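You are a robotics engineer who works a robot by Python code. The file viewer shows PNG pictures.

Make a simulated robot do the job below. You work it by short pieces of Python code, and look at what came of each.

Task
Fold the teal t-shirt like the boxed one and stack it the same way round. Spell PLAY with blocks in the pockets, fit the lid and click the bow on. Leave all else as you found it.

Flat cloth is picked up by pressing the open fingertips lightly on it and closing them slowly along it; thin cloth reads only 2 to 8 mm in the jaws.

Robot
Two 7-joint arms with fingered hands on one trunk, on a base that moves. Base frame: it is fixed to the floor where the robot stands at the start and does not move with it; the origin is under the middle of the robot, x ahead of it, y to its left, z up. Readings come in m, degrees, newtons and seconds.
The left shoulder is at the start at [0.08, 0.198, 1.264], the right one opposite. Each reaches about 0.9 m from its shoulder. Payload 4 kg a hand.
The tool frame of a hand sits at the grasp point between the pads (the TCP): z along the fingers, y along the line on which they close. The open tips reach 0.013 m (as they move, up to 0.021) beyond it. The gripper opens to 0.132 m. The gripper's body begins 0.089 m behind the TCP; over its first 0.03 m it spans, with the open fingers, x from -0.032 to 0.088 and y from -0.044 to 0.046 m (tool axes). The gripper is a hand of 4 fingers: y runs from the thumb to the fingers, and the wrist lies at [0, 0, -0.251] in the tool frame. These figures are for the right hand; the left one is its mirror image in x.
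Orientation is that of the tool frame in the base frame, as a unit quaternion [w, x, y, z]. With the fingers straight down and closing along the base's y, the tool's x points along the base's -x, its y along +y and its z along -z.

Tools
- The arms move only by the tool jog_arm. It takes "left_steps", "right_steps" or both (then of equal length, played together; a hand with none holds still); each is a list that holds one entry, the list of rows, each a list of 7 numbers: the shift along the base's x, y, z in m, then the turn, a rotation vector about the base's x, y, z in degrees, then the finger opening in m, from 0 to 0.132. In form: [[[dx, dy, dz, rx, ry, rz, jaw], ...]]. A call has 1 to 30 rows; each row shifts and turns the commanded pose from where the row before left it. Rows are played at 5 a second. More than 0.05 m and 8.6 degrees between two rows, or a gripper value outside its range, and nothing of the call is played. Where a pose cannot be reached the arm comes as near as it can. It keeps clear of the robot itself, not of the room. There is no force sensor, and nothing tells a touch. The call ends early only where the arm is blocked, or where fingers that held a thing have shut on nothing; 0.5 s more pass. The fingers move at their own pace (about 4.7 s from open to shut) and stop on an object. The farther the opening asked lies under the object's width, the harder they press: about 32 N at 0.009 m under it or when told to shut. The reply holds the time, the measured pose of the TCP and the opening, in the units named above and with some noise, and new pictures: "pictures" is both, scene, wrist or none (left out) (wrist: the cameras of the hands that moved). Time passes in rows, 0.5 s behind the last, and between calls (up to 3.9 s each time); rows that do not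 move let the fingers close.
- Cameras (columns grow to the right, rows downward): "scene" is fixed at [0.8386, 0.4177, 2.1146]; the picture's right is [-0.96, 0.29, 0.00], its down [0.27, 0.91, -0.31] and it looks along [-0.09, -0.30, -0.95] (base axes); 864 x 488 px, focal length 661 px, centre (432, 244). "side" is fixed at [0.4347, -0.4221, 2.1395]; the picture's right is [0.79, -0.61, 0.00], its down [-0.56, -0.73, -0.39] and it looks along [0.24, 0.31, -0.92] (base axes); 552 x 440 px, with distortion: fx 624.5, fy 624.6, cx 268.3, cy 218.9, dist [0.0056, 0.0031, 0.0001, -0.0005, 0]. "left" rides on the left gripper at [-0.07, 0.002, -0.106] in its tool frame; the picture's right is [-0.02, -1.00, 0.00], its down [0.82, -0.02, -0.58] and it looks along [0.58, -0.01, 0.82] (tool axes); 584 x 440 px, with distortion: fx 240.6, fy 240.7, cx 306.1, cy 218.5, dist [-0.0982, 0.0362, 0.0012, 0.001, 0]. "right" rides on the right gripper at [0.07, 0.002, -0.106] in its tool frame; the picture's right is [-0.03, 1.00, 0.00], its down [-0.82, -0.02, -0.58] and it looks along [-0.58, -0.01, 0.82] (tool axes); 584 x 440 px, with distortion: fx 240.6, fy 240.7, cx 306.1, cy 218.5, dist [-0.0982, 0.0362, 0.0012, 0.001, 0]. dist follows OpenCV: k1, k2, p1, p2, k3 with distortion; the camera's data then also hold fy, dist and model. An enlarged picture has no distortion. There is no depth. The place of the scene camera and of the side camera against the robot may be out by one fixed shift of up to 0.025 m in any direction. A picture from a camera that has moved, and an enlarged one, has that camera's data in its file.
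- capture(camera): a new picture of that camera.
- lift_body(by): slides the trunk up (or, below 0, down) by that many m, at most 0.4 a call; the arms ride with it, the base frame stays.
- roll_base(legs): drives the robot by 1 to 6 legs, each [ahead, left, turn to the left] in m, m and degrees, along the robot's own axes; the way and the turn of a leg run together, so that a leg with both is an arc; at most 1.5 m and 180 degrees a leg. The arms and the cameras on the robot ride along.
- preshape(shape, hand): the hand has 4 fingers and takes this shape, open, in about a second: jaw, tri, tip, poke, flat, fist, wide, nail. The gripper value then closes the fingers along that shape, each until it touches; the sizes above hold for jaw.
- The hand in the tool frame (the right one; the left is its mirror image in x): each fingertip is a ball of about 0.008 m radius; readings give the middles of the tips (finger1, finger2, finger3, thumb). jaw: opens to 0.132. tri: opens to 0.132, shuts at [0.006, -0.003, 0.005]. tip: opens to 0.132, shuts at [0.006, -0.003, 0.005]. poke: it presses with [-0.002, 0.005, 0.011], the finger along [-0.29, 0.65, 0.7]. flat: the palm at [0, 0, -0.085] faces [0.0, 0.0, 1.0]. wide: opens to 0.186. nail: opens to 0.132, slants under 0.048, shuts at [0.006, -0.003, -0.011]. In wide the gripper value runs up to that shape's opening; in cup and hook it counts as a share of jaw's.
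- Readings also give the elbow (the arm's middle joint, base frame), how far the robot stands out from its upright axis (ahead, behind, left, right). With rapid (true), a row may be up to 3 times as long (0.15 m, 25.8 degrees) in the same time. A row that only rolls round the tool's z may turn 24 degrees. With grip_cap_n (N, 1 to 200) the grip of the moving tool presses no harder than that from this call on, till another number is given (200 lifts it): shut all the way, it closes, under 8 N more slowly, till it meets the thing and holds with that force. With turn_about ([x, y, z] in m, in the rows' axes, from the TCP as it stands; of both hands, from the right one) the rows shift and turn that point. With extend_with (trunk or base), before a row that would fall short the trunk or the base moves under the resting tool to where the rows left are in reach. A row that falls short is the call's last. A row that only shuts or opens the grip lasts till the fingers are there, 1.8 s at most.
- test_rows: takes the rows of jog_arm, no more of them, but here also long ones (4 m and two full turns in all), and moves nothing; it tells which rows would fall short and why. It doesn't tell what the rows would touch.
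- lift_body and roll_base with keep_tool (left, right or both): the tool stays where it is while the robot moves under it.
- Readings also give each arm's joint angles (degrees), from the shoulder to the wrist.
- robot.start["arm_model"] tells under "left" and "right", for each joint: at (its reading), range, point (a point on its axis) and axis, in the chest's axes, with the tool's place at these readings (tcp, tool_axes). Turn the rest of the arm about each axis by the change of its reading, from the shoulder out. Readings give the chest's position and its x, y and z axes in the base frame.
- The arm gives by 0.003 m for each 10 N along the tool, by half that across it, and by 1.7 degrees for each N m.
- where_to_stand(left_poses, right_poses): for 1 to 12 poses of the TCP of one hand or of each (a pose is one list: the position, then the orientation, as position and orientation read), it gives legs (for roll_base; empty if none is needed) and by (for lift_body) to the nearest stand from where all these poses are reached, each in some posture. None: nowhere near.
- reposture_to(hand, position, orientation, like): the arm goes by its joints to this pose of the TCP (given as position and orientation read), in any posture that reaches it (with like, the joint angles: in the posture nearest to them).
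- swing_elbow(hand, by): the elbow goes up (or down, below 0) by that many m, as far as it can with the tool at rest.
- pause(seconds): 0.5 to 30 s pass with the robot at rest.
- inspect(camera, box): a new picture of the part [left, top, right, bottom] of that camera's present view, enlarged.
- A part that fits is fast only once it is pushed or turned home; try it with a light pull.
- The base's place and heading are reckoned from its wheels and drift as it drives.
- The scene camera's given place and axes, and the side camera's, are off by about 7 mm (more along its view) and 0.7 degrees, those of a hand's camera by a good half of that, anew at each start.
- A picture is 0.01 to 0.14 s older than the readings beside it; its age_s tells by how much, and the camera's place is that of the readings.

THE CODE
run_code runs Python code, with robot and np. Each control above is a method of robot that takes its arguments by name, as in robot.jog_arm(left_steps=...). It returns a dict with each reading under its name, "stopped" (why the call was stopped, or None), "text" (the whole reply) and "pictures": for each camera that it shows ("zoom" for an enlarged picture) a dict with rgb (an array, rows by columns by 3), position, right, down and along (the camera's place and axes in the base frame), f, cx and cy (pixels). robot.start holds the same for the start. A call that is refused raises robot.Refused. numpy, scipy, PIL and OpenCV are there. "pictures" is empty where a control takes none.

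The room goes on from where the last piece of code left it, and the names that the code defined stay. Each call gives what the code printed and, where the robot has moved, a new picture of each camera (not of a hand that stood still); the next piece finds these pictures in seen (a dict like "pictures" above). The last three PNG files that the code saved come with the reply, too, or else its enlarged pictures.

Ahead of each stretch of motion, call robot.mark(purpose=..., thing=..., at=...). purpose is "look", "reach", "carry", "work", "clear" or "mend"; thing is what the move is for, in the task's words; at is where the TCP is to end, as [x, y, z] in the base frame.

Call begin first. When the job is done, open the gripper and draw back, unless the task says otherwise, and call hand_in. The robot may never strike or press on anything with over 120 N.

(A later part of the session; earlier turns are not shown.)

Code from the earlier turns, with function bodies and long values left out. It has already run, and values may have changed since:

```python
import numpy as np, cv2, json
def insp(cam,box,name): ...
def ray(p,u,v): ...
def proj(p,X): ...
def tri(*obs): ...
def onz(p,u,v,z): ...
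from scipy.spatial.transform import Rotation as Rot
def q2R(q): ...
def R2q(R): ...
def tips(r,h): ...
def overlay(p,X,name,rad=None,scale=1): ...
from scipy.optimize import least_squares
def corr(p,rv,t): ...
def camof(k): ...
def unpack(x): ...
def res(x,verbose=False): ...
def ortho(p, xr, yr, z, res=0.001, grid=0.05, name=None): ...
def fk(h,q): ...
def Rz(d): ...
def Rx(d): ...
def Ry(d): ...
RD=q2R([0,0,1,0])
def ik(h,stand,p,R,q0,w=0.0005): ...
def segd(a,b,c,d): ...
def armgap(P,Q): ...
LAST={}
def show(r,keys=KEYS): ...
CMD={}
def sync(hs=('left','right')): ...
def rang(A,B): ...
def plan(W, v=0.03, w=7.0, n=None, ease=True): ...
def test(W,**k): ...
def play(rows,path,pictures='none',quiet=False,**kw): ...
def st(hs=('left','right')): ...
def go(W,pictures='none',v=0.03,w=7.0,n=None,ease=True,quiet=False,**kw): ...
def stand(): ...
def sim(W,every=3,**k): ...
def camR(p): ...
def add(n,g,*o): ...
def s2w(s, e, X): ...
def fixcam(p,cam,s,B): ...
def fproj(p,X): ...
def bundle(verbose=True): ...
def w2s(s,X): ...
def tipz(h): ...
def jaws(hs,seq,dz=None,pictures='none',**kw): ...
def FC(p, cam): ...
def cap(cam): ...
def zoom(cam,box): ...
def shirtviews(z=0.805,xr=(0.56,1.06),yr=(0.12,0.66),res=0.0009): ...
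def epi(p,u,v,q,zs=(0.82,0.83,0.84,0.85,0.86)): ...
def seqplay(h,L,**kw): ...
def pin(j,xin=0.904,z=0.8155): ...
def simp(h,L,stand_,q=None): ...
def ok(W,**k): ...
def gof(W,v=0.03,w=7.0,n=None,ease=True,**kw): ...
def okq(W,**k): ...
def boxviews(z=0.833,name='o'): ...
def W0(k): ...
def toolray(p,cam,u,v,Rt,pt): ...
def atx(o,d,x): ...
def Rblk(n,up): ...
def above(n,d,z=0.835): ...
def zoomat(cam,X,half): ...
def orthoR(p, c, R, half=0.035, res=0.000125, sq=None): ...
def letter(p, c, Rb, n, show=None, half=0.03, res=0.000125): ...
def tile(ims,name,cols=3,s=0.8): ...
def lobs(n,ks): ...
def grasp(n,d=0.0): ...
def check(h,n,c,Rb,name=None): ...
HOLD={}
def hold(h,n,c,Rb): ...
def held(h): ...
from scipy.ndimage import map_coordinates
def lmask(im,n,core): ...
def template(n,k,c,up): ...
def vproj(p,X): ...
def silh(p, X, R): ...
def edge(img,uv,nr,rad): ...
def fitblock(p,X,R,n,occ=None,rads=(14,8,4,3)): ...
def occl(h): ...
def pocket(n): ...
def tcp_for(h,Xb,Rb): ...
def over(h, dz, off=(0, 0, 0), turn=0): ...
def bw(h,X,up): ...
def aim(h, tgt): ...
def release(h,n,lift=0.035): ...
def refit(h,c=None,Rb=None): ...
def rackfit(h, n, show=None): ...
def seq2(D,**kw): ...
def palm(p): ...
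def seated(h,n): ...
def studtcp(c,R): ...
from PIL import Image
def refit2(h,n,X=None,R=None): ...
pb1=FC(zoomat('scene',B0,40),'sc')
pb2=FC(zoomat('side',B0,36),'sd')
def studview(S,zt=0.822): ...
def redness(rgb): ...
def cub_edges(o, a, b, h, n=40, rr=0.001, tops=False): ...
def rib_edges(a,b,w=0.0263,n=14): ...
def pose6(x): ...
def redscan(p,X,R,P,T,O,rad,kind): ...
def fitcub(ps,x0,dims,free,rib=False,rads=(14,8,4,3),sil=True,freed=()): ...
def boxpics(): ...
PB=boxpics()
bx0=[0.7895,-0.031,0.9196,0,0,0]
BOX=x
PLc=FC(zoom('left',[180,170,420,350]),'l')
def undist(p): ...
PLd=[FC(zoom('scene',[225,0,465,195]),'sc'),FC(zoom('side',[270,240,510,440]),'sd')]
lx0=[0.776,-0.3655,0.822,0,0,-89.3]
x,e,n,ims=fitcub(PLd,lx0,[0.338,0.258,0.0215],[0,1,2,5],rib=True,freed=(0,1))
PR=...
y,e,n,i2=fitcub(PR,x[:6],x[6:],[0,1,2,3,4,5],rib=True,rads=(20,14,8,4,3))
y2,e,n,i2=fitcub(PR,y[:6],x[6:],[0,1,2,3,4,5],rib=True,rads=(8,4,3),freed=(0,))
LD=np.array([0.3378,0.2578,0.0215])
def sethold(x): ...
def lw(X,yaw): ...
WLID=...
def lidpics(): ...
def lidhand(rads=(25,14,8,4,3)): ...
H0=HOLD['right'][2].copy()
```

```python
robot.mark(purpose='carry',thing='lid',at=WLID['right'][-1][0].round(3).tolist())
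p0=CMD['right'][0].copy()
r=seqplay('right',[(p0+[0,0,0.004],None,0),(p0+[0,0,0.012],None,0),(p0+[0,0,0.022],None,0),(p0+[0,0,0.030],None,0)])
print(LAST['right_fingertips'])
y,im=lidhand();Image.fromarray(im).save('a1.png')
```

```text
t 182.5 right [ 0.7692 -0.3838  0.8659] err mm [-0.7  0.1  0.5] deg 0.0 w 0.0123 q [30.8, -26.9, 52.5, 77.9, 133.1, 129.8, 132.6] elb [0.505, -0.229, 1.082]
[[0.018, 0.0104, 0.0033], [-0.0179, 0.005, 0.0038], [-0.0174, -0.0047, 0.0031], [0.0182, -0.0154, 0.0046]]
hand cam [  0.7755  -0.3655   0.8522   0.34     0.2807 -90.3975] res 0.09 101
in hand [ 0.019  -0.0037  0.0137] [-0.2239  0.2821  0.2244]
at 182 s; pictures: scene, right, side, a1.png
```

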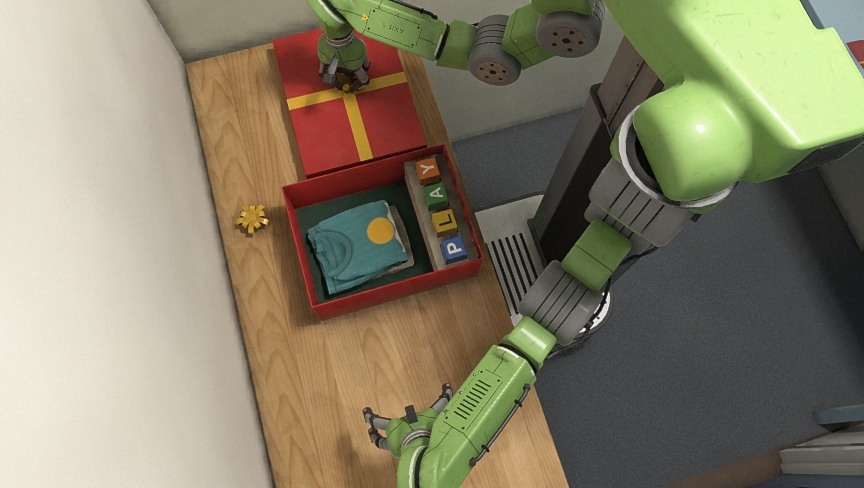

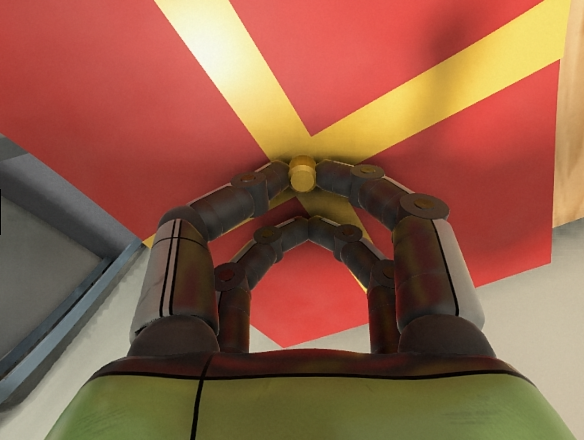

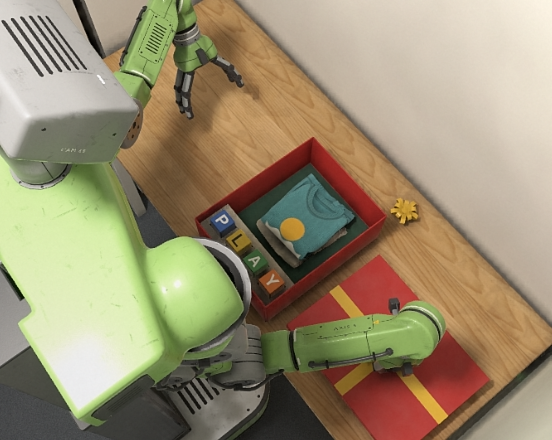

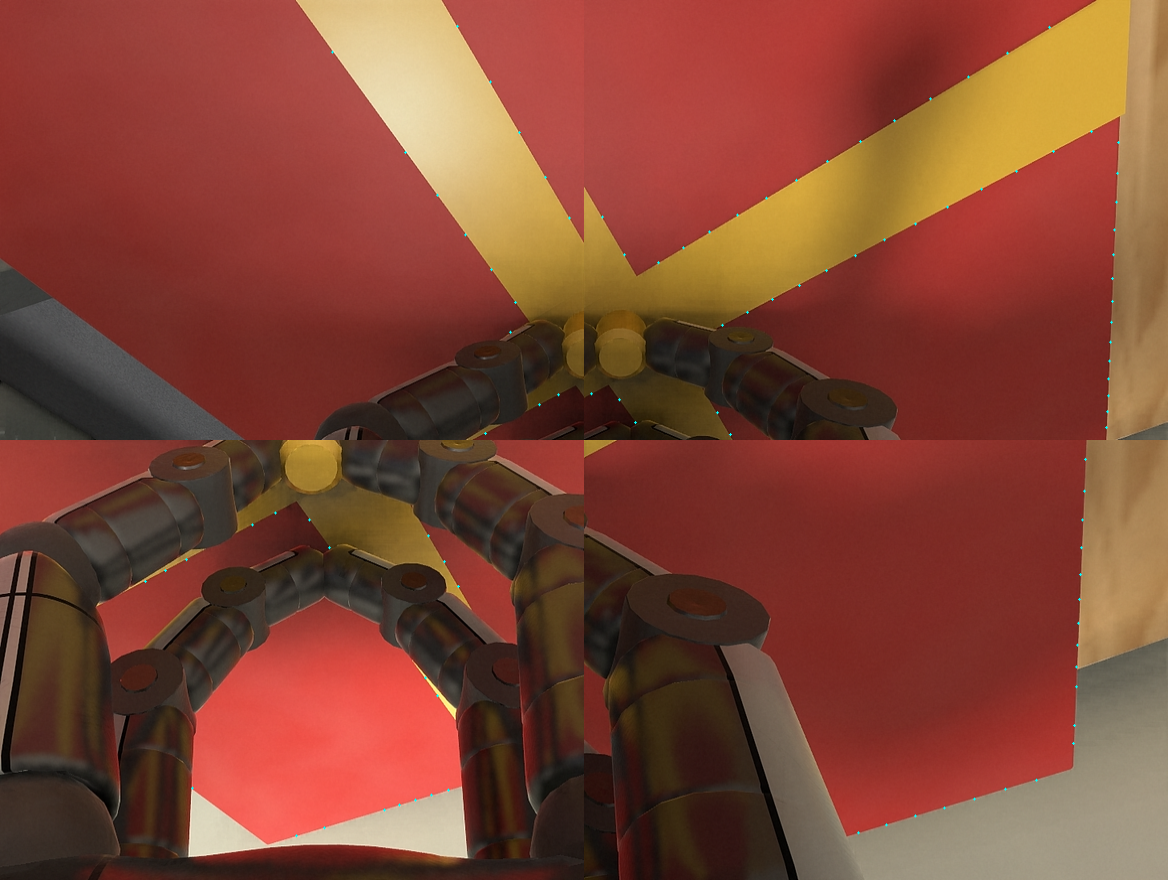

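```python
WLID={'right':[lw([0.7765,-0.363,0.90],-90.3),lw([0.778,-0.357,0.948],-90),lw([0.783,-0.315,0.970],-83),lw([0.788,-0.21,0.971],-52),lw([0.7893,-0.09,0.969],-14),lw([0.7893,-0.0305,0.956],0.2)]}
r=gof(WLID,v=0.026,w=5.5)
print(LAST['right_fingertips'])
y,im=lidhand()
PB2=boxpics()
x,e,n,ims=fitcub(PB2,y[:6],LD,[0,1,2,3,4,5],rib=True);print('fixed',x[:6],e,n,'box',BOX[:6])
Image.fromarray(ims[0]).save('a1.png');Image.fromarray(ims[1]).save('a2.png')
PLc2=FC(zoom('left',[180,170,420,350]),'l');Image.fromarray(PLc2['rgb']).save('a3.png')
```

```text
right hand would fall short: row 11, 12, 13, 14, 15, 16, 17, 18, 19, 20, 21 (row 11: the arm would meet the robot's body; short by 0.005 m and 2.0 degrees; another posture of the arm reaches the last pose; with extend_with the robot looks for a place from which the rows are in reach)
Traceback (most recent call last):
  File "code127", line 2, in <module>
    r=gof(WLID,v=0.026,w=5.5)
  File "code55", line 11, in gof
    if not ok(W,v=v,w=w,n=n,ease=ease): raise RuntimeError('not in reach')
                                        ^^^^^^^^^^^^^^^^^^^^^^^^^^^^^^^^^^
RuntimeError: not in reach
at 182 s; pictures: scene, side
```

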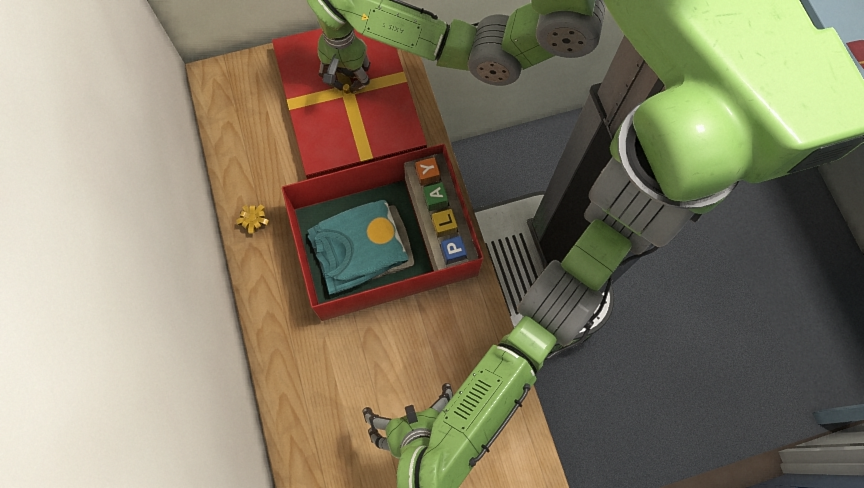

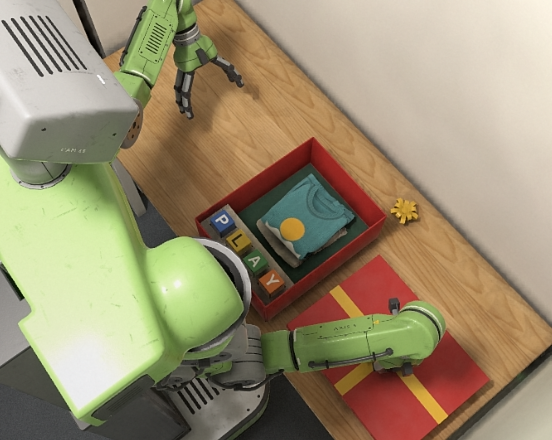

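```python
def wl(dx,dz=0):
    return {'right':[lw([0.7765+dx*0.3,-0.363,0.90],-90.3),lw([0.778+dx*0.6,-0.357,0.948+dz],-90),lw([0.783+dx*0.9,-0.315,0.970+dz],-83),lw([0.788+dx,-0.21,0.971+dz],-52),lw([0.7893+dx*0.55,-0.09,0.969+dz],-14),lw([0.7893,-0.0305,0.956+dz],0.2)]}
for dx in(0,0.01,0.02,0.03,0.045,0.06):
    print(dx,okq(wl(dx),v=0.026,w=5.5),okq(wl(dx,0.01),v=0.026,w=5.5),okq(wl(dx),v=0.03,w=6.5))
```

```text
0 (24, "(row 11: the arm would meet the robot's body; short by 0.005 m and 2.0 degr") (25, "(row 10: the arm would meet the robot's body; short by 0.007 m and 2.0 degr") (21, "(row 10: the arm would meet the robot's body; short by 0.018 m and 6.0 degr")
0.01 (24, 'OK') (25, 'OK') (21, 'OK')
0.02 (24, 'OK') (25, 'OK') (21, 'OK')
0.03 (24, 'OK') (25, 'OK') (21, 'OK')
0.045 (25, 'OK') (25, 'OK') (21, 'OK')
0.06 (25, 'OK') (25, 'OK') (22, 'OK')
at 182 s; pictures: scene, side
```

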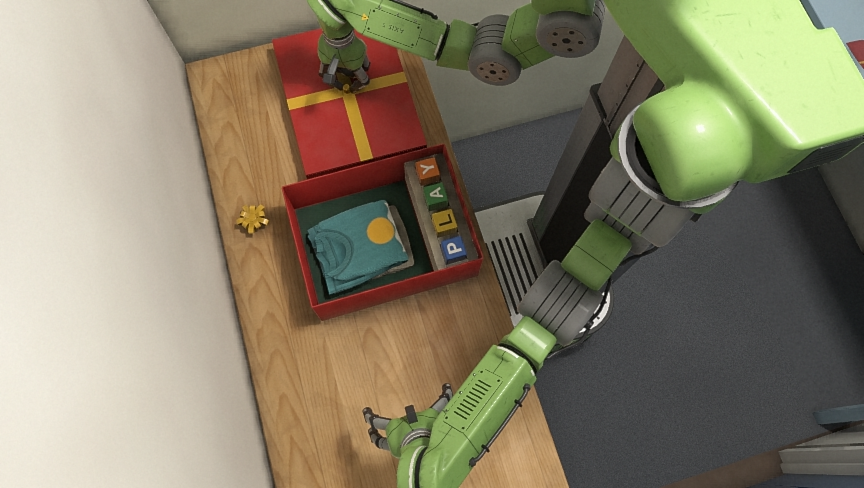

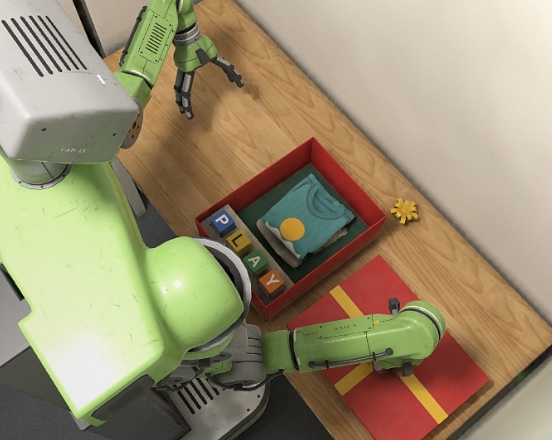

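```python
WLID=wl(0.05)
r=gof(WLID,v=0.026,w=5.5)
print(LAST['right_fingertips'])
y,im=lidhand()
PB2=boxpics()
x,e,n,ims=fitcub(PB2,y[:6],LD,[0,1,2,3,4,5],rib=True);print('fixed',x[:6],e,n,'box',BOX[:6])
Image.fromarray(ims[0]).save('a1.png');Image.fromarray(ims[1]).save('a2.png')
PLc2=FC(zoom('left',[180,170,420,350]),'l');Image.fromarray(PLc2['rgb']).save('a3.png')
```

```text
t 187.9 right [ 0.8076 -0.0356  0.9695] err mm [-0.   0.9 -0.4] deg 0.3 w 0.0123 q [-28.5, -26.3, 75.6, 63.9, 118.9, 148.9, 87.3] elb [0.547, -0.177, 1.135]
[[0.018, 0.0104, 0.0033], [-0.0179, 0.005, 0.0038], [-0.0174, -0.0047, 0.0031], [0.0182, -0.0154, 0.0046]]
hand cam [ 0.7907 -0.0283  0.956  -0.0127 -0.1346 -0.1672] res 0.08 104
in hand [ 0.0183 -0.0019  0.0134] [-0.2039 -0.1133  0.4463]
fixed [ 0.7913 -0.0274  0.9579  0.0446 -0.1865 -0.4952] 0.1558746682413487 255 box [ 0.7893 -0.0302  0.9205  0.      0.      0.2375]
at 188 s; pictures: scene, right, side, a1.png, a2.png, a3.png
```

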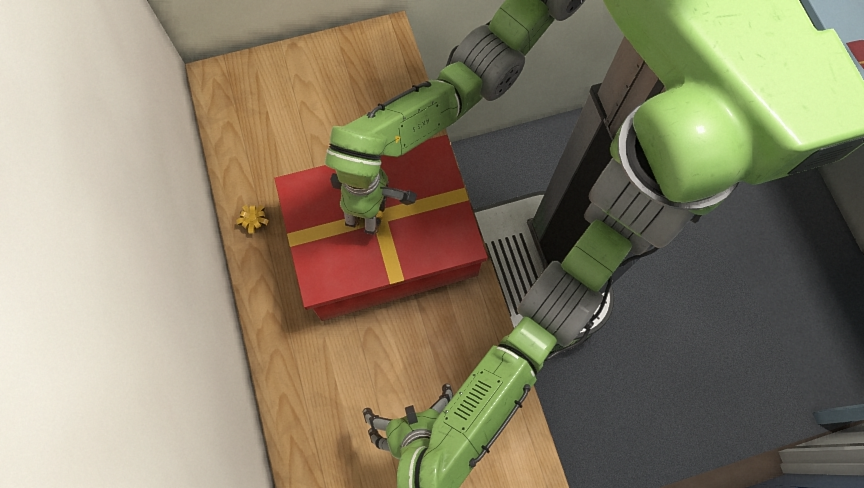

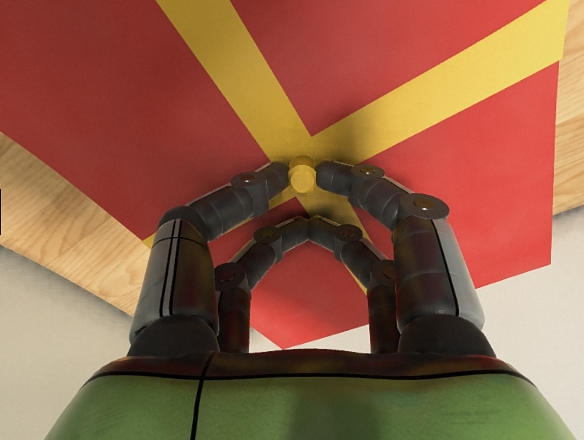

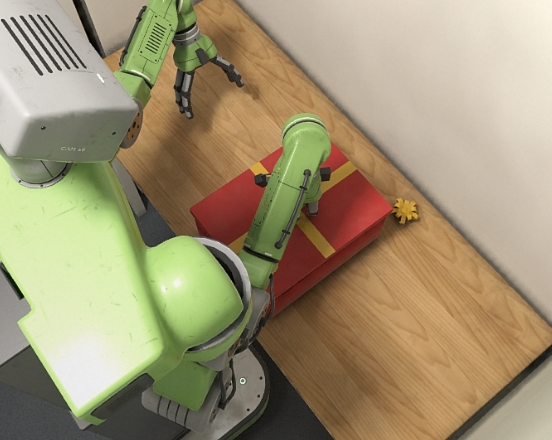

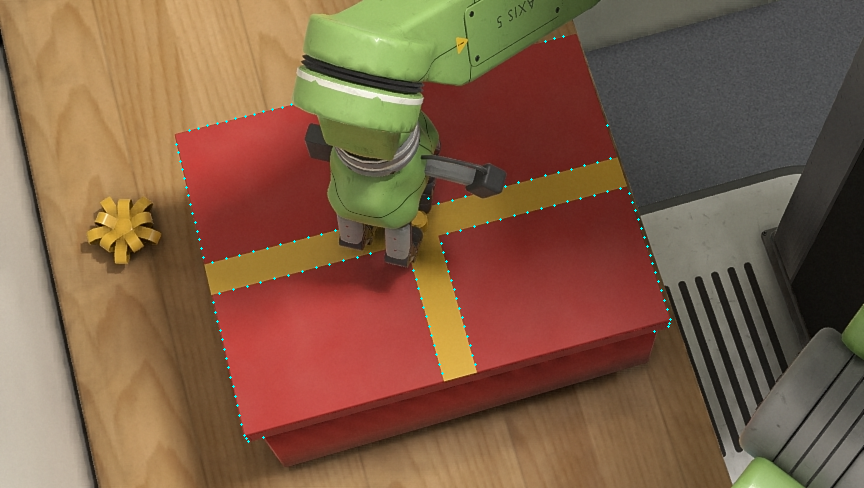

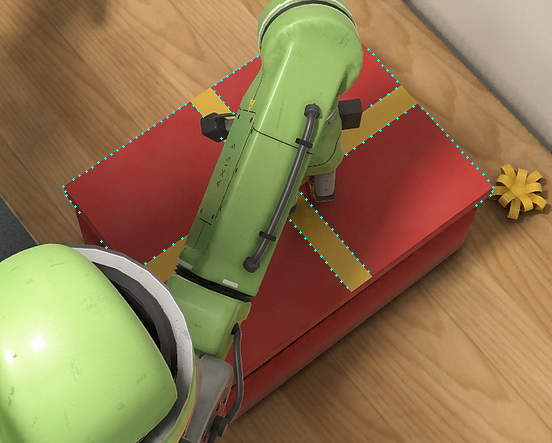

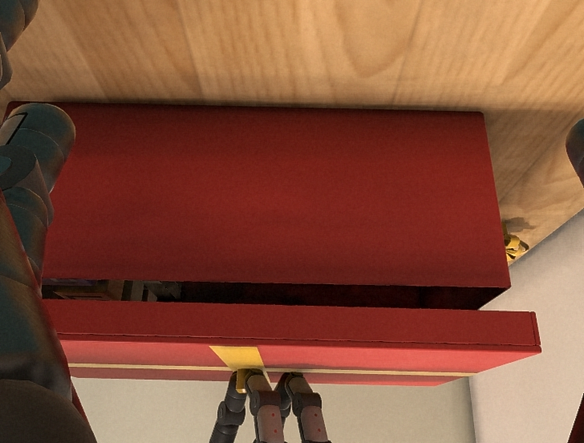

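```python
def lidmove(d,rot,steps):
    # shift d and small rotation rot (deg, base axes) about the lid's middle; steps: (share of correction, dz)
    p0,R0,_=CMD['right'];X=p0+R0@HOLD['right'][1];L=[]
    for k,dz in steps:
        dR=Rot.from_rotvec(np.radians(rot)*k).as_matrix();L.append((X+dR@(p0-X)+np.array([d[0],d[1],0])*k+[0,0,dz],dR@R0,0))
    return L
r=seqplay('right',lidmove([-0.002,-0.003],np.array([0,0.15,0.7]),[(0.4,-0.003),(0.8,-0.008),(1,-0.012)]))
y,im=lidhand()
PB2=boxpics()
x,e,n,ims=fitcub(PB2,y[:6],LD,[0,1,2,3,4,5],rib=True);print('fixed',x[:6],e,n,'box',BOX[:6])
for p in PB2:
    z,e,n,_=fitcub([p],x[:6],LD,[0,1,5],rib=True,rads=(4,3));print(z[:6],e,n)
PLc2=FC(zoom('left',[180,170,420,350]),'l')
z,e,n,i2=fitcub([PLc2],x[:6]+[-0.001,0.004,-0.001,0,0,0],LD,[0,1,2,4],rib=True,rads=(8,4,3));print('left',z[:6],e,n)
Image.fromarray(ims[0]).save('a1.png');Image.fromarray(ims[1]).save('a2.png');Image.fromarray(i2[0]).save('a3.png')
```

```text
t 189.5 right [ 0.8059 -0.0394  0.9578] err mm [ 0.1 -0.1 -0. ] deg 0.3 w 0.0123 q [-28.0, -26.5, 73.0, 65.7, 120.7, 146.8, 88.0] elb [0.543, -0.18, 1.128]
hand cam [ 0.7888 -0.0321  0.9444  0.111   0.0489  0.4007] res 0.08 107
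in hand [ 0.0185 -0.0019  0.0133] [-0.2216  0.107   0.4618]
fixed [ 0.7899 -0.0311  0.9459  0.1036  0.0715  0.3985] 0.1100855282058565 264 box [ 0.7893 -0.0302  0.9205  0.      0.      0.2375]
[ 0.7901 -0.0311  0.9459  0.1036  0.0715  0.4031] 0.09105904606651746 150
[ 0.7898 -0.0311  0.9459  0.1036  0.0715  0.4206] 0.08364930512996499 113
left [ 0.7893 -0.0308  0.9438  0.1036 -0.1175  0.3985] 0.09484455054706566 104
at 190 s; pictures: scene, right, side, a1.png, a2.png, a3.png
```

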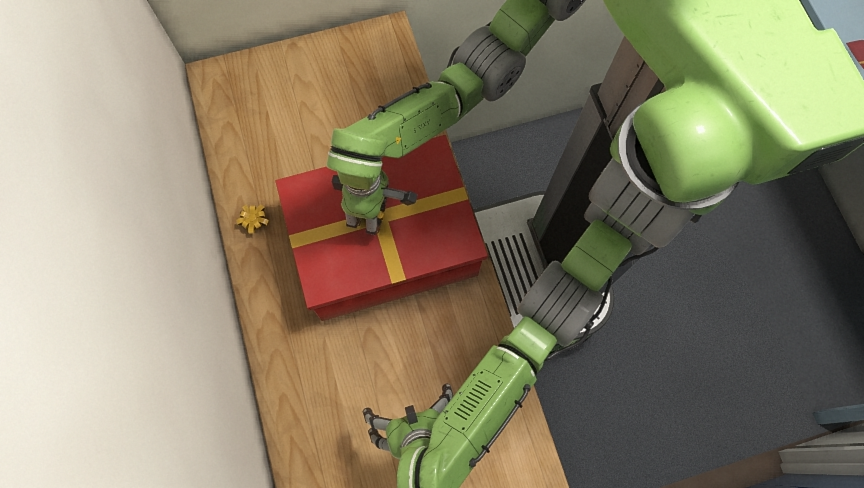

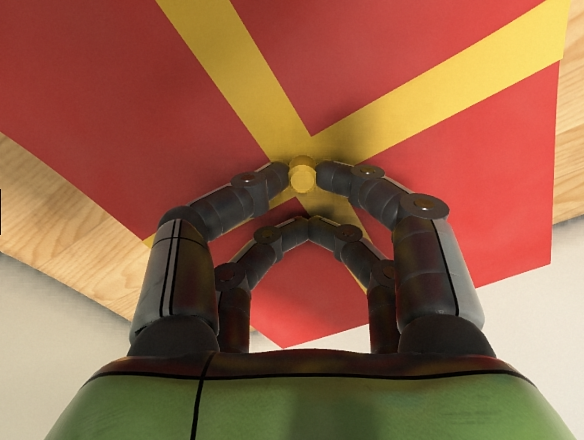

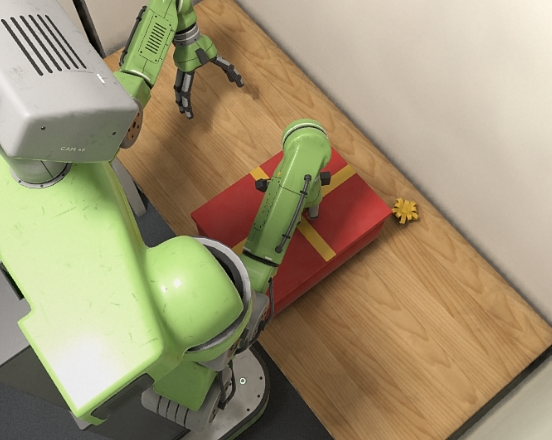

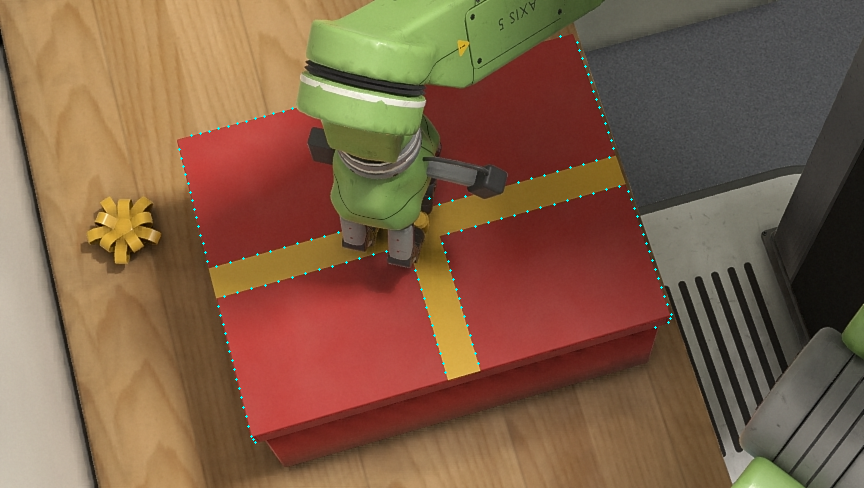

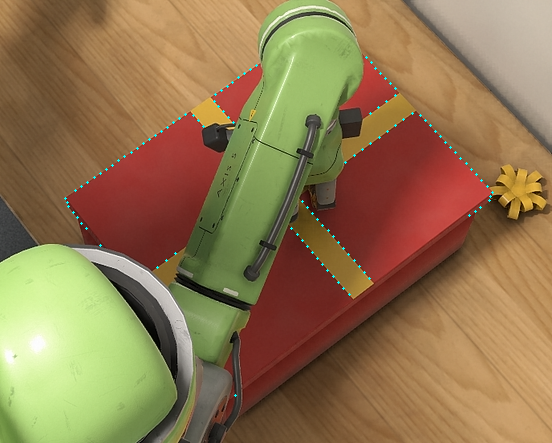

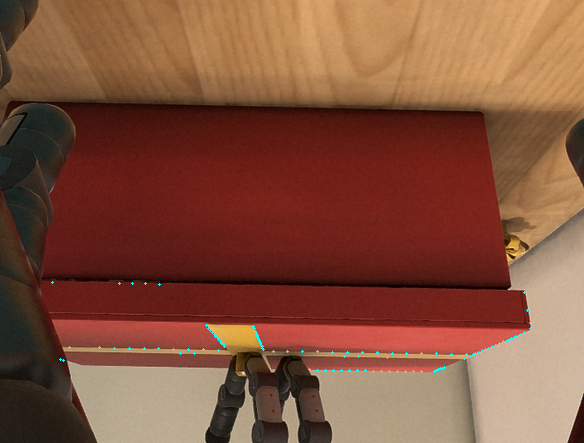

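```python
z,e,n,i2=fitcub([PLc],BOX[:6],[0.3278,0.2481,0.120],[0,1,2,5],rads=(14,8,4,3));print('box in left',z,e,n)
r=seqplay('right',lidmove([-0.0006,0.0005],np.array([-0.08,-0.05,-0.15]),[(1,-0.002),(1,-0.005),(1,-0.008),(1,-0.012)]))
y,im=lidhand()
PB2=boxpics()
x,e,n,ims=fitcub(PB2,y[:6],LD,[0,1,2,3,4,5],rib=True);print('fixed',x[:6],e,n,'box',BOX[:6])
PLc2=FC(zoom('left',[180,170,420,350]),'l')
Image.fromarray(ims[0]).save('a1.png');Image.fromarray(PLc2['rgb']).save('a3.png')
```

```text
box in left [ 0.7893 -0.0317  0.9191  0.      0.      0.1098  0.3278  0.2481  0.12  ] 0.15501116454355315 141
t 190.6 right [ 0.8057 -0.0389  0.9461] err mm [ 0.6 -0.1  0.3] deg 0.4 w 0.0123 q [-28.1, -25.6, 70.0, 66.9, 122.3, 144.6, 89.9] elb [0.542, -0.18, 1.121]
hand cam [ 0.7887 -0.0316  0.9326  0.0708  0.0307  0.3483] res 0.08 105
in hand [ 0.0184 -0.0019  0.0135] [-0.3355 -0.0103  0.4032]
fixed [ 0.7899 -0.0308  0.9345  0.1542 -0.0045  0.3448] 0.1905748160472106 264 box [ 0.7893 -0.0302  0.9205  0.      0.      0.2375]
at 191 s; pictures: scene, right, side, a1.png, a3.png
```

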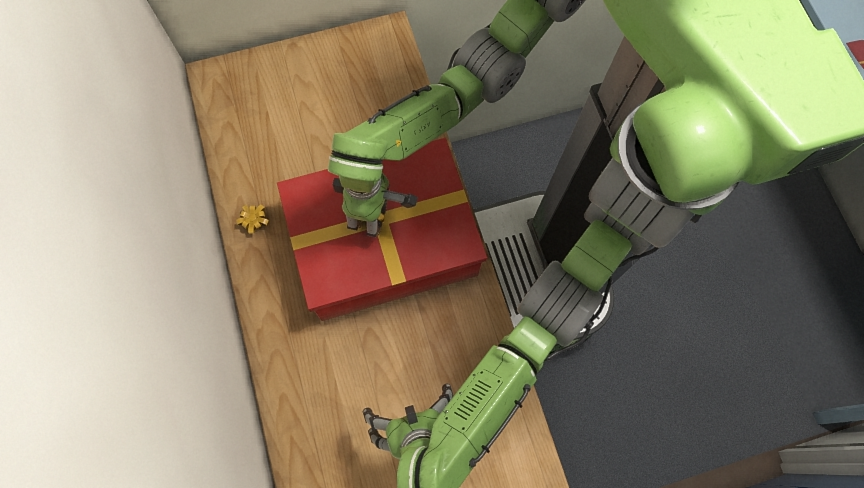

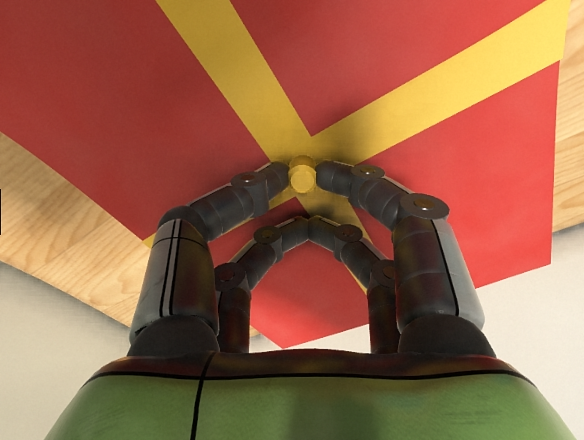

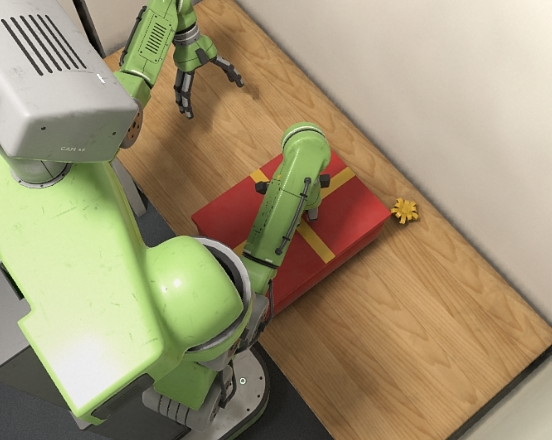

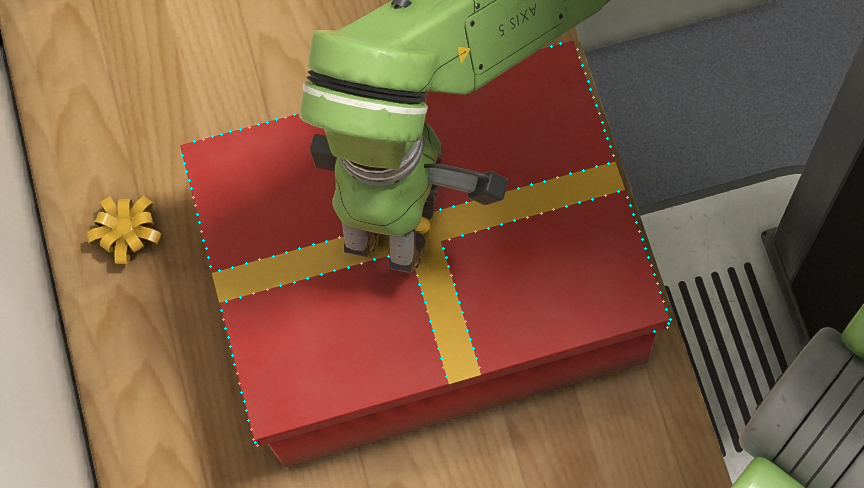

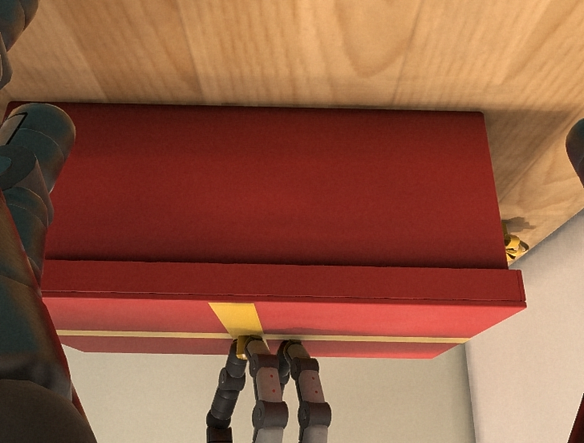

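```python
p0=CMD['right'][0].copy()
robot.mark(purpose='work',thing='lid',at=(p0+[0,0,-0.011]).round(3).tolist())
r=seqplay('right',[(p0+[0,0,-d],None,0) for d in(0.004,0.008,0.011,0.0135,0.0155)])
print(LAST['right_fingertips'])
y,im=lidhand()
PB2=boxpics()
x,e,n,ims=fitcub(PB2,y[:6],LD,[0,1,2,3,4,5],rib=True);print('fixed',x[:6],e,n,'box',BOX[:6])
PLc2=FC(zoom('left',[180,170,420,350]),'l')
Image.fromarray(ims[0]).save('a1.png');Image.fromarray(PLc2['rgb']).save('a3.png')
```

```text
t 191.9 right [ 0.8054 -0.0387  0.9362] err mm [0.3 0.1 5.9] deg 0.4 w 0.0126 q [-28.1, -24.8, 67.1, 68.1, 124.2, 142.3, 91.6] elb [0.5411, -0.181, 1.115]
[[0.018, 0.0104, 0.0033], [-0.0179, 0.005, 0.0038], [-0.0174, -0.0047, 0.0031], [0.0182, -0.0154, 0.0046]]
hand cam [ 0.7883 -0.0316  0.9234  0.0576  0.142   0.3521] res 0.07 105
in hand [ 0.0184 -0.0021  0.0127] [0.0109 0.2432 0.5102]
fixed [ 0.7896 -0.0307  0.9249  0.228   0.0586  0.344 ] 0.20373090909586858 266 box [ 0.7893 -0.0302  0.9205  0.      0.      0.2375]
at 192 s; pictures: scene, right, side, a1.png, a3.png
```

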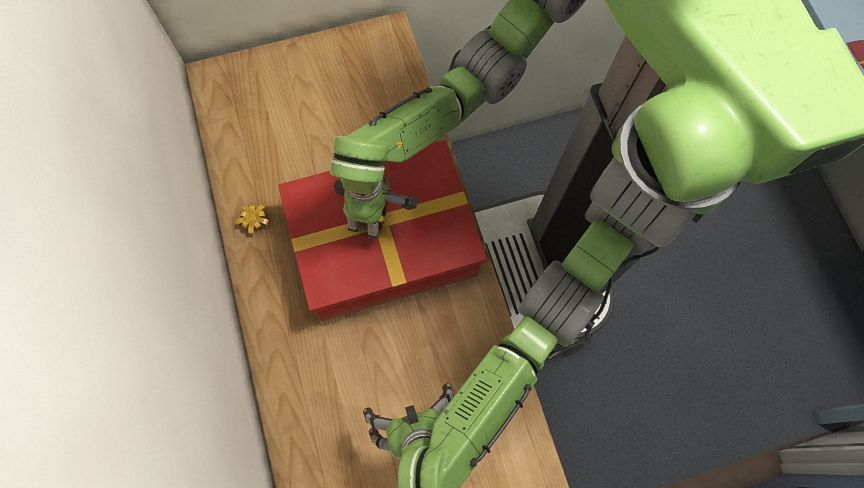

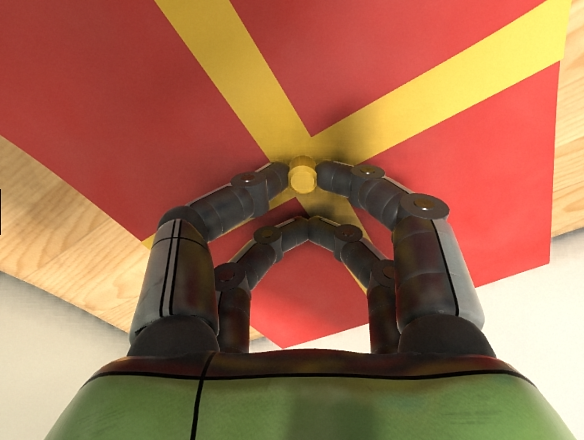

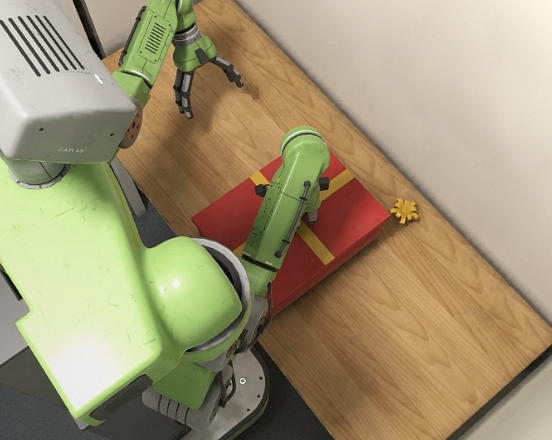

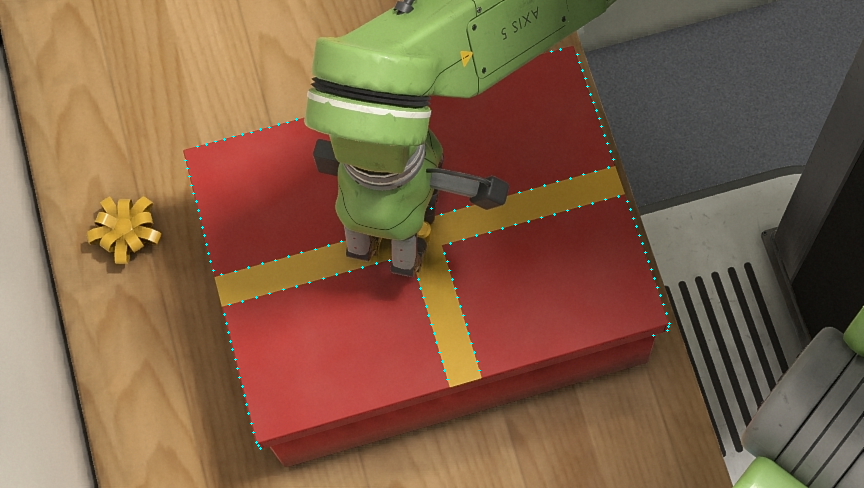

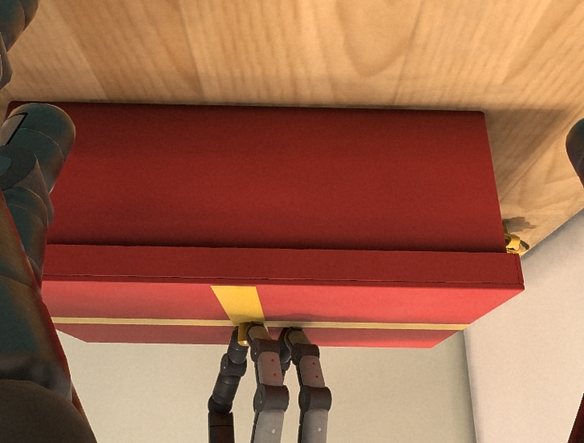

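```python
def prof(p,x,y,zs):
    out=[]
    for xx in np.linspace(x-0.02,x+0.02,21):
        uv=vproj(p,np.c_[xx+0*zs,y+(xx-0.7893)*np.radians(0.2)+0*zs,zs]);out.append(np.stack([map_coordinates(p['rgb'][...,c].astype(float),[uv[:,1],uv[:,0]],order=1) for c in range(3)],-1))
    return np.mean(out,0)
def peaks(p,x,y,z0,z1):
    zs=np.arange(z0,z1,0.0001);V=prof(p,x,y,zs);G=np.linalg.norm(V[6:]-V[:-6],axis=1);z=zs[3:-3]
    from scipy.signal import find_peaks
    i,_=find_peaks(G,height=5,distance=6);return [(round(z[k],4),int(G[k]),int(np.sign(V[k+6,0]-V[k,0]))) for k in i]
yb=-0.0317+0.124;yl=-0.0319+0.129
for x in(0.72,0.85,0.92):
    print(x,'box before: top',peaks(PLc,x,yb,0.91,0.93),'foot',peaks(PLc,x,yb,0.79,0.805))
    print(x,'now: foot',peaks(PLc2,x,yb,0.79,0.805),'lid',peaks(PLc2,x,yl,0.895,0.93))
pz=FC(zoom('left',[340,250,410,310]),'l');Image.fromarray((255*(pz['rgb']/255.)**0.6).astype(np.uint8)).save('a1.png')
print(peaks(pz,0.92,yl,0.895,0.93))
Image.fromarray((255*(cv2.resize(PLc['rgb'][200:380,380:584],None,fx=4,fy=4,interpolation=cv2.INTER_CUBIC)/255.)**0.6).astype(np.uint8)).save('a2.png')
```

```text
0.72 box before: top [(np.float64(0.9184), 53, 1), (np.float64(0.9196), 46, -1), (np.float64(0.923), 18, -1), (np.float64(0.9241), 8, 1), (np.float64(0.9269), 17, 1), (np.float64(0.9279), 9, 1), (np.float64(0.929), 34, -1)] foot [(np.float64(0.7948), 5, -1), (np.float64(0.7964), 7, -1), (np.float64(0.7973), 6, -1), (np.float64(0.7982), 5, 1), (np.float64(0.7995), 44, -1), (np.float64(0.8011), 5, 1)]
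0.72 now: foot [(np.float64(0.7927), 5, -1), (np.float64(0.7968), 10, -1), (np.float64(0.7994), 32, -1), (np.float64(0.801), 6, 1)] lid [(np.float64(0.8957), 6, -1), (np.float64(0.8965), 5, -1), (np.float64(0.8978), 7, -1), (np.float64(0.8997), 6, 1), (np.float64(0.9006), 48, 1), (np.float64(0.9177), 28, 1), (np.float64(0.9186), 34, -1), (np.float64(0.9196), 8, 1), (np.float64(0.9219), 64, 1), (np.float64(0.923), 6, 1)]
0.85 box before: top [(np.float64(0.9188), 44, 1), (np.float64(0.9197), 79, -1), (np.float64(0.9208), 7, 1)] foot [(np.float64(0.795), 9, -1), (np.float64(0.7969), 17, -1), (np.float64(0.7997), 48, -1), (np.float64(0.8012), 8, 1), (np.float64(0.8036), 5, 1)]
0.85 now: foot [(np.float64(0.7918), 6, -1), (np.float64(0.7946), 12, -1), (np.float64(0.7968), 20, -1), (np.float64(0.7996), 36, -1), (np.float64(0.8011), 8, 1), (np.float64(0.8034), 5, 1)] lid [(np.float64(0.8964), 5, -1), (np.float64(0.8975), 6, -1), (np.float64(0.8984), 6, -1), (np.float64(0.8996), 7, -1), (np.float64(0.9007), 49, 1), (np.float64(0.9018), 8, 1), (np.float64(0.9178), 18, 1), (np.float64(0.9186), 30, -1), (np.float64(0.9195), 14, 1), (np.float64(0.9221), 61, 1)]
0.92 box before: top [(np.float64(0.9189), 42, 1), (np.float64(0.92), 49, -1), (np.float64(0.9208), 6, 1)] foot [(np.float64(0.7938), 8, -1), (np.float64(0.7954), 12, -1), (np.float64(0.7972), 18, -1), (np.float64(0.7985), 5, 1), (np.float64(0.7998), 55, -1), (np.float64(0.8013), 7, 1), (np.float64(0.8034), 5, 1)]
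0.92 now: foot [(np.float64(0.7918), 6, -1), (np.float64(0.7934), 11, -1), (np.float64(0.7948), 13, -1), (np.float64(0.7967), 16, -1), (np.float64(0.7998), 42, -1), (np.float64(0.8011), 7, 1), (np.float64(0.8032), 5, 1)] lid [(np.float64(0.8973), 7, -1), (np.float64(0.8985), 8, -1), (np.float64(0.8998), 8, 1), (np.float64(0.9008), 51, 1), (np.float64(0.9178), 12, 1), (np.float64(0.9187), 19, -1), (np.float64(0.9195), 12, 1), (np.float64(0.9222), 53, 1)]
[(np.float64(0.899), 5, -1), (np.float64(0.9), 8, -1), (np.float64(0.901), 46, 1), (np.float64(0.9181), 18, 1), (np.float64(0.9187), 43, -1), (np.float64(0.9198), 17, 1), (np.float64(0.9221), 53, 1)]
at 192 s; pictures: a1.png, a2.png
```

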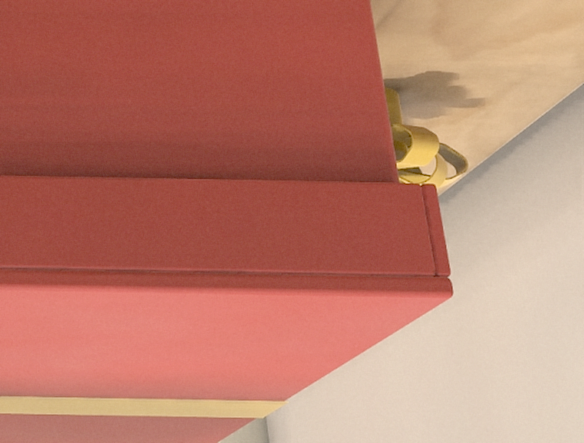

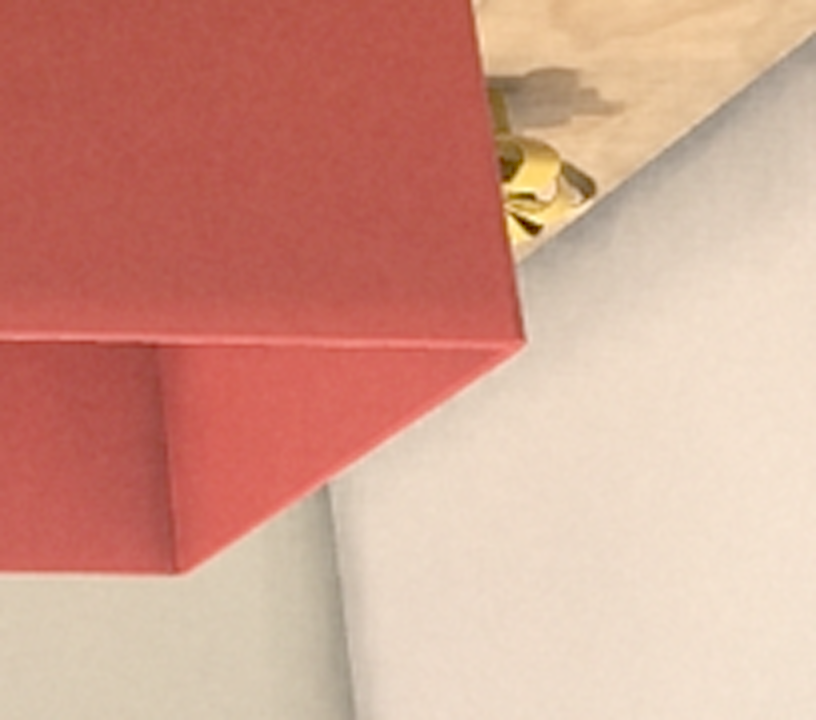

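```python
X,e=tri((pb1,422,233),(pb2,283,206));print('centre',X,e);BC=X
lo1=[(338,107),(542,110),(590,290),(415,403),(258,290)];up1=[(432,107),(555,200),(495,338),(338,335),(300,190)]
lo2=[(233,119),(361,149),(378,264),(262,311),(173,217)];up2=[(298,131),(365,202),(320,281),(221,252),(213,165)]
for nm,p,L,z in(('lo sc',pb1,lo1,0.817),('lo sd',pb2,lo2,0.817),('up sc',pb1,up1,0.828),('up sd',pb2,up2,0.828)):
    Q=np.array([onz(p,u,v,z) for u,v in L]);c=Q.mean(0);d=Q-c
    print(nm,c,np.hypot(d[:,0],d[:,1]).round(4),np.degrees(np.arctan2(d[:,1],d[:,0])).round(0))
X,e=tri((pb1,*np.mean(lo1,0)),(pb2,*np.mean(lo2,0)));print('lower',X,e)
X,e=tri((pb1,*np.mean(up1,0)),(pb2,*np.mean(up2,0)));print('upper',X,e)
pz=FC(zoom('left',[375,245,425,290]),'l');im=(255*(pz['rgb']/255.)**0.8).astype(np.uint8).copy()
for z in(0.8005,0.81,0.82,0.83):
    for dx in(0,0.012,0.02,0.03):
        u,v=vproj(pz,np.array([[BC[0]+dx,BC[1],z-0.001]]))[0];cv2.circle(im,(int(u),int(v)),2,(0,0,255),-1)
Image.fromarray(im).save('a1.png')
```

```text
centre [ 1.0352 -0.148   0.8277] [0.0, 0.0]
lo sc [ 1.036 -0.151  0.817] [0.0334 0.0329 0.033  0.033  0.0331] [ -70. -143.  146.   74.    2.]
lo sd [ 1.0385 -0.1468  0.817 ] [0.0334 0.0335 0.0328 0.0339 0.0331] [  74.    1.  -70. -142.  145.]
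up sc [ 1.0348 -0.1476  0.828 ] [0.0257 0.0251 0.0258 0.025  0.0257] [-105.  179.  109.   38.  -36.]
up sd [ 1.0352 -0.1481  0.828 ] [0.0258 0.0248 0.0262 0.0251 0.0243] [  38.  -35. -108.  179.  108.]
lower [ 1.0352 -0.1482  0.8235] [0.0002, 0.0002]
upper [ 1.0352 -0.1479  0.8274] [0.0003, 0.0003]
at 192 s; pictures: a1.png
```

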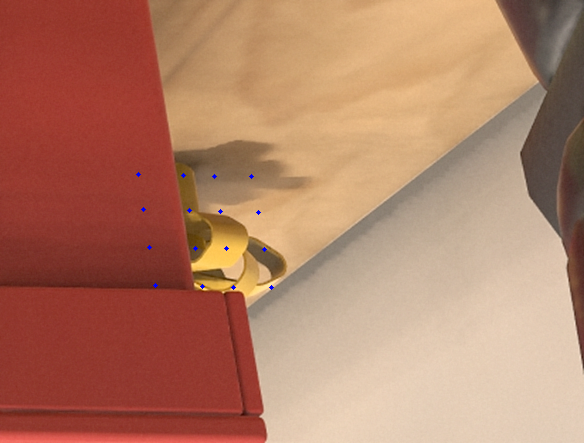

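```python
RB=Rz(38)@RD
gB=np.array([1.0352,-0.148,0.826])
def handpts(p,R,j):
    t=j/2+0.008;P=[];r=[]
    for sx in(-0.018,0.018):
        for sy in(-1,1):
            P+= [[sx,sy*t,0.005],[sx,sy*(t+0.012+0.001),-0.011],[sx,sy*(0.039+j*0.27),-0.044]];r+=[0.0085,0.011,0.011]
    P+=[[0.075,0,-0.108]];r+=[0.02]
    return p+np.array(P)@R.T,np.array(r)
def clear(path,h='right'):
    out=[]
    for p,R,j in zip(*path[h]):
        P,r=handpts(p,R,j);lo=np.array([0.6203,-0.160,0.80]);hi=np.array([0.9586,0.098,0.924])
        d=np.linalg.norm(np.maximum(0,np.maximum(lo-P,P-hi)),axis=1)-r
        out.append((round(d.min()*1000),round((1.115-(P[:,0]+r).max())*1000)))
    return out
p0,R0,_=CMD['right'];pn=np.array([p0[0],p0[1],0.9365])
save=[x.copy() if hasattr(x,'copy') else x for x in CMD['right']]
WB={'right':[([0.86,-0.065,0.962],Rz(-27)@RD,0.045),([0.96,-0.115,0.958],Rz(-8)@RD,0.06),([1.022,-0.146,0.942],Rz(24)@RD,0.068),(gB+[0,0,0.075],Rz(36)@RD,0.068),(gB+[0,0,0.04],RB,0.068)]}
CMD['right']=[pn+[0,0,0.02],R0,0.032]
rows,path=plan(WB);print(clear(path))
CMD['right']=save
WT={'right':[(pn+[0,0,0.02],R0,0.032)]+WB['right']+[(gB,RB,0.068)]}
print(okq(WT));sim(WT);rows,path=plan(WT);print(clear(path))
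```

```text
[(19, 260), (20, 250), (23, 230), (24, 205), (24, 182), (23, 158), (22, 136), (21, 120), (19, 109), (19, 93), (20, 75), (22, 58), (24, 43), (21, 29), (19, 20), (16, 20), (16, 19)]
(18, 'OK')
0 r [-28. -24.  66.  68. 125. 141.  92.] e0.000/0.0 elb[ 0.54 -0.18  1.11] gap 0.247
3 r [-24. -22.  72.  61. 121. 146.  84.] e0.000/0.0 elb[ 0.56 -0.17  1.13] gap 0.252
6 r [-15.  -4.  65.  48. 127. 139.  69.] e0.000/0.0 elb[ 0.63 -0.17  1.15] gap 0.259
9 r [ -9.  11.  55.  37. 133. 131.  53.] e0.000/0.0 elb[ 0.68 -0.18  1.17] gap 0.262
12 r [ -7.  22.  47.  30. 138. 123.  36.] e0.000/0.0 elb[ 0.71 -0.18  1.19] gap 0.267
15 r [ -6.  32.  32.  25. 146. 107.  26.] e0.000/0.0 elb[ 0.73 -0.18  1.18] gap 0.271
18 r [ -6.  40.  16.  21. 152.  93.  31.] e0.000/0.0 elb[ 0.75 -0.18  1.18] gap 0.274
[(-7, 264), (7, 263), (20, 259), (24, 233), (24, 202), (24, 178), (23, 154), (22, 132), (20, 117), (19, 107), (19, 88), (21, 69), (23, 53), (25, 38), (19, 25), (18, 20), (16, 19), (16, 19), (16, 19)]
at 192 s; pictures: scene, side
```

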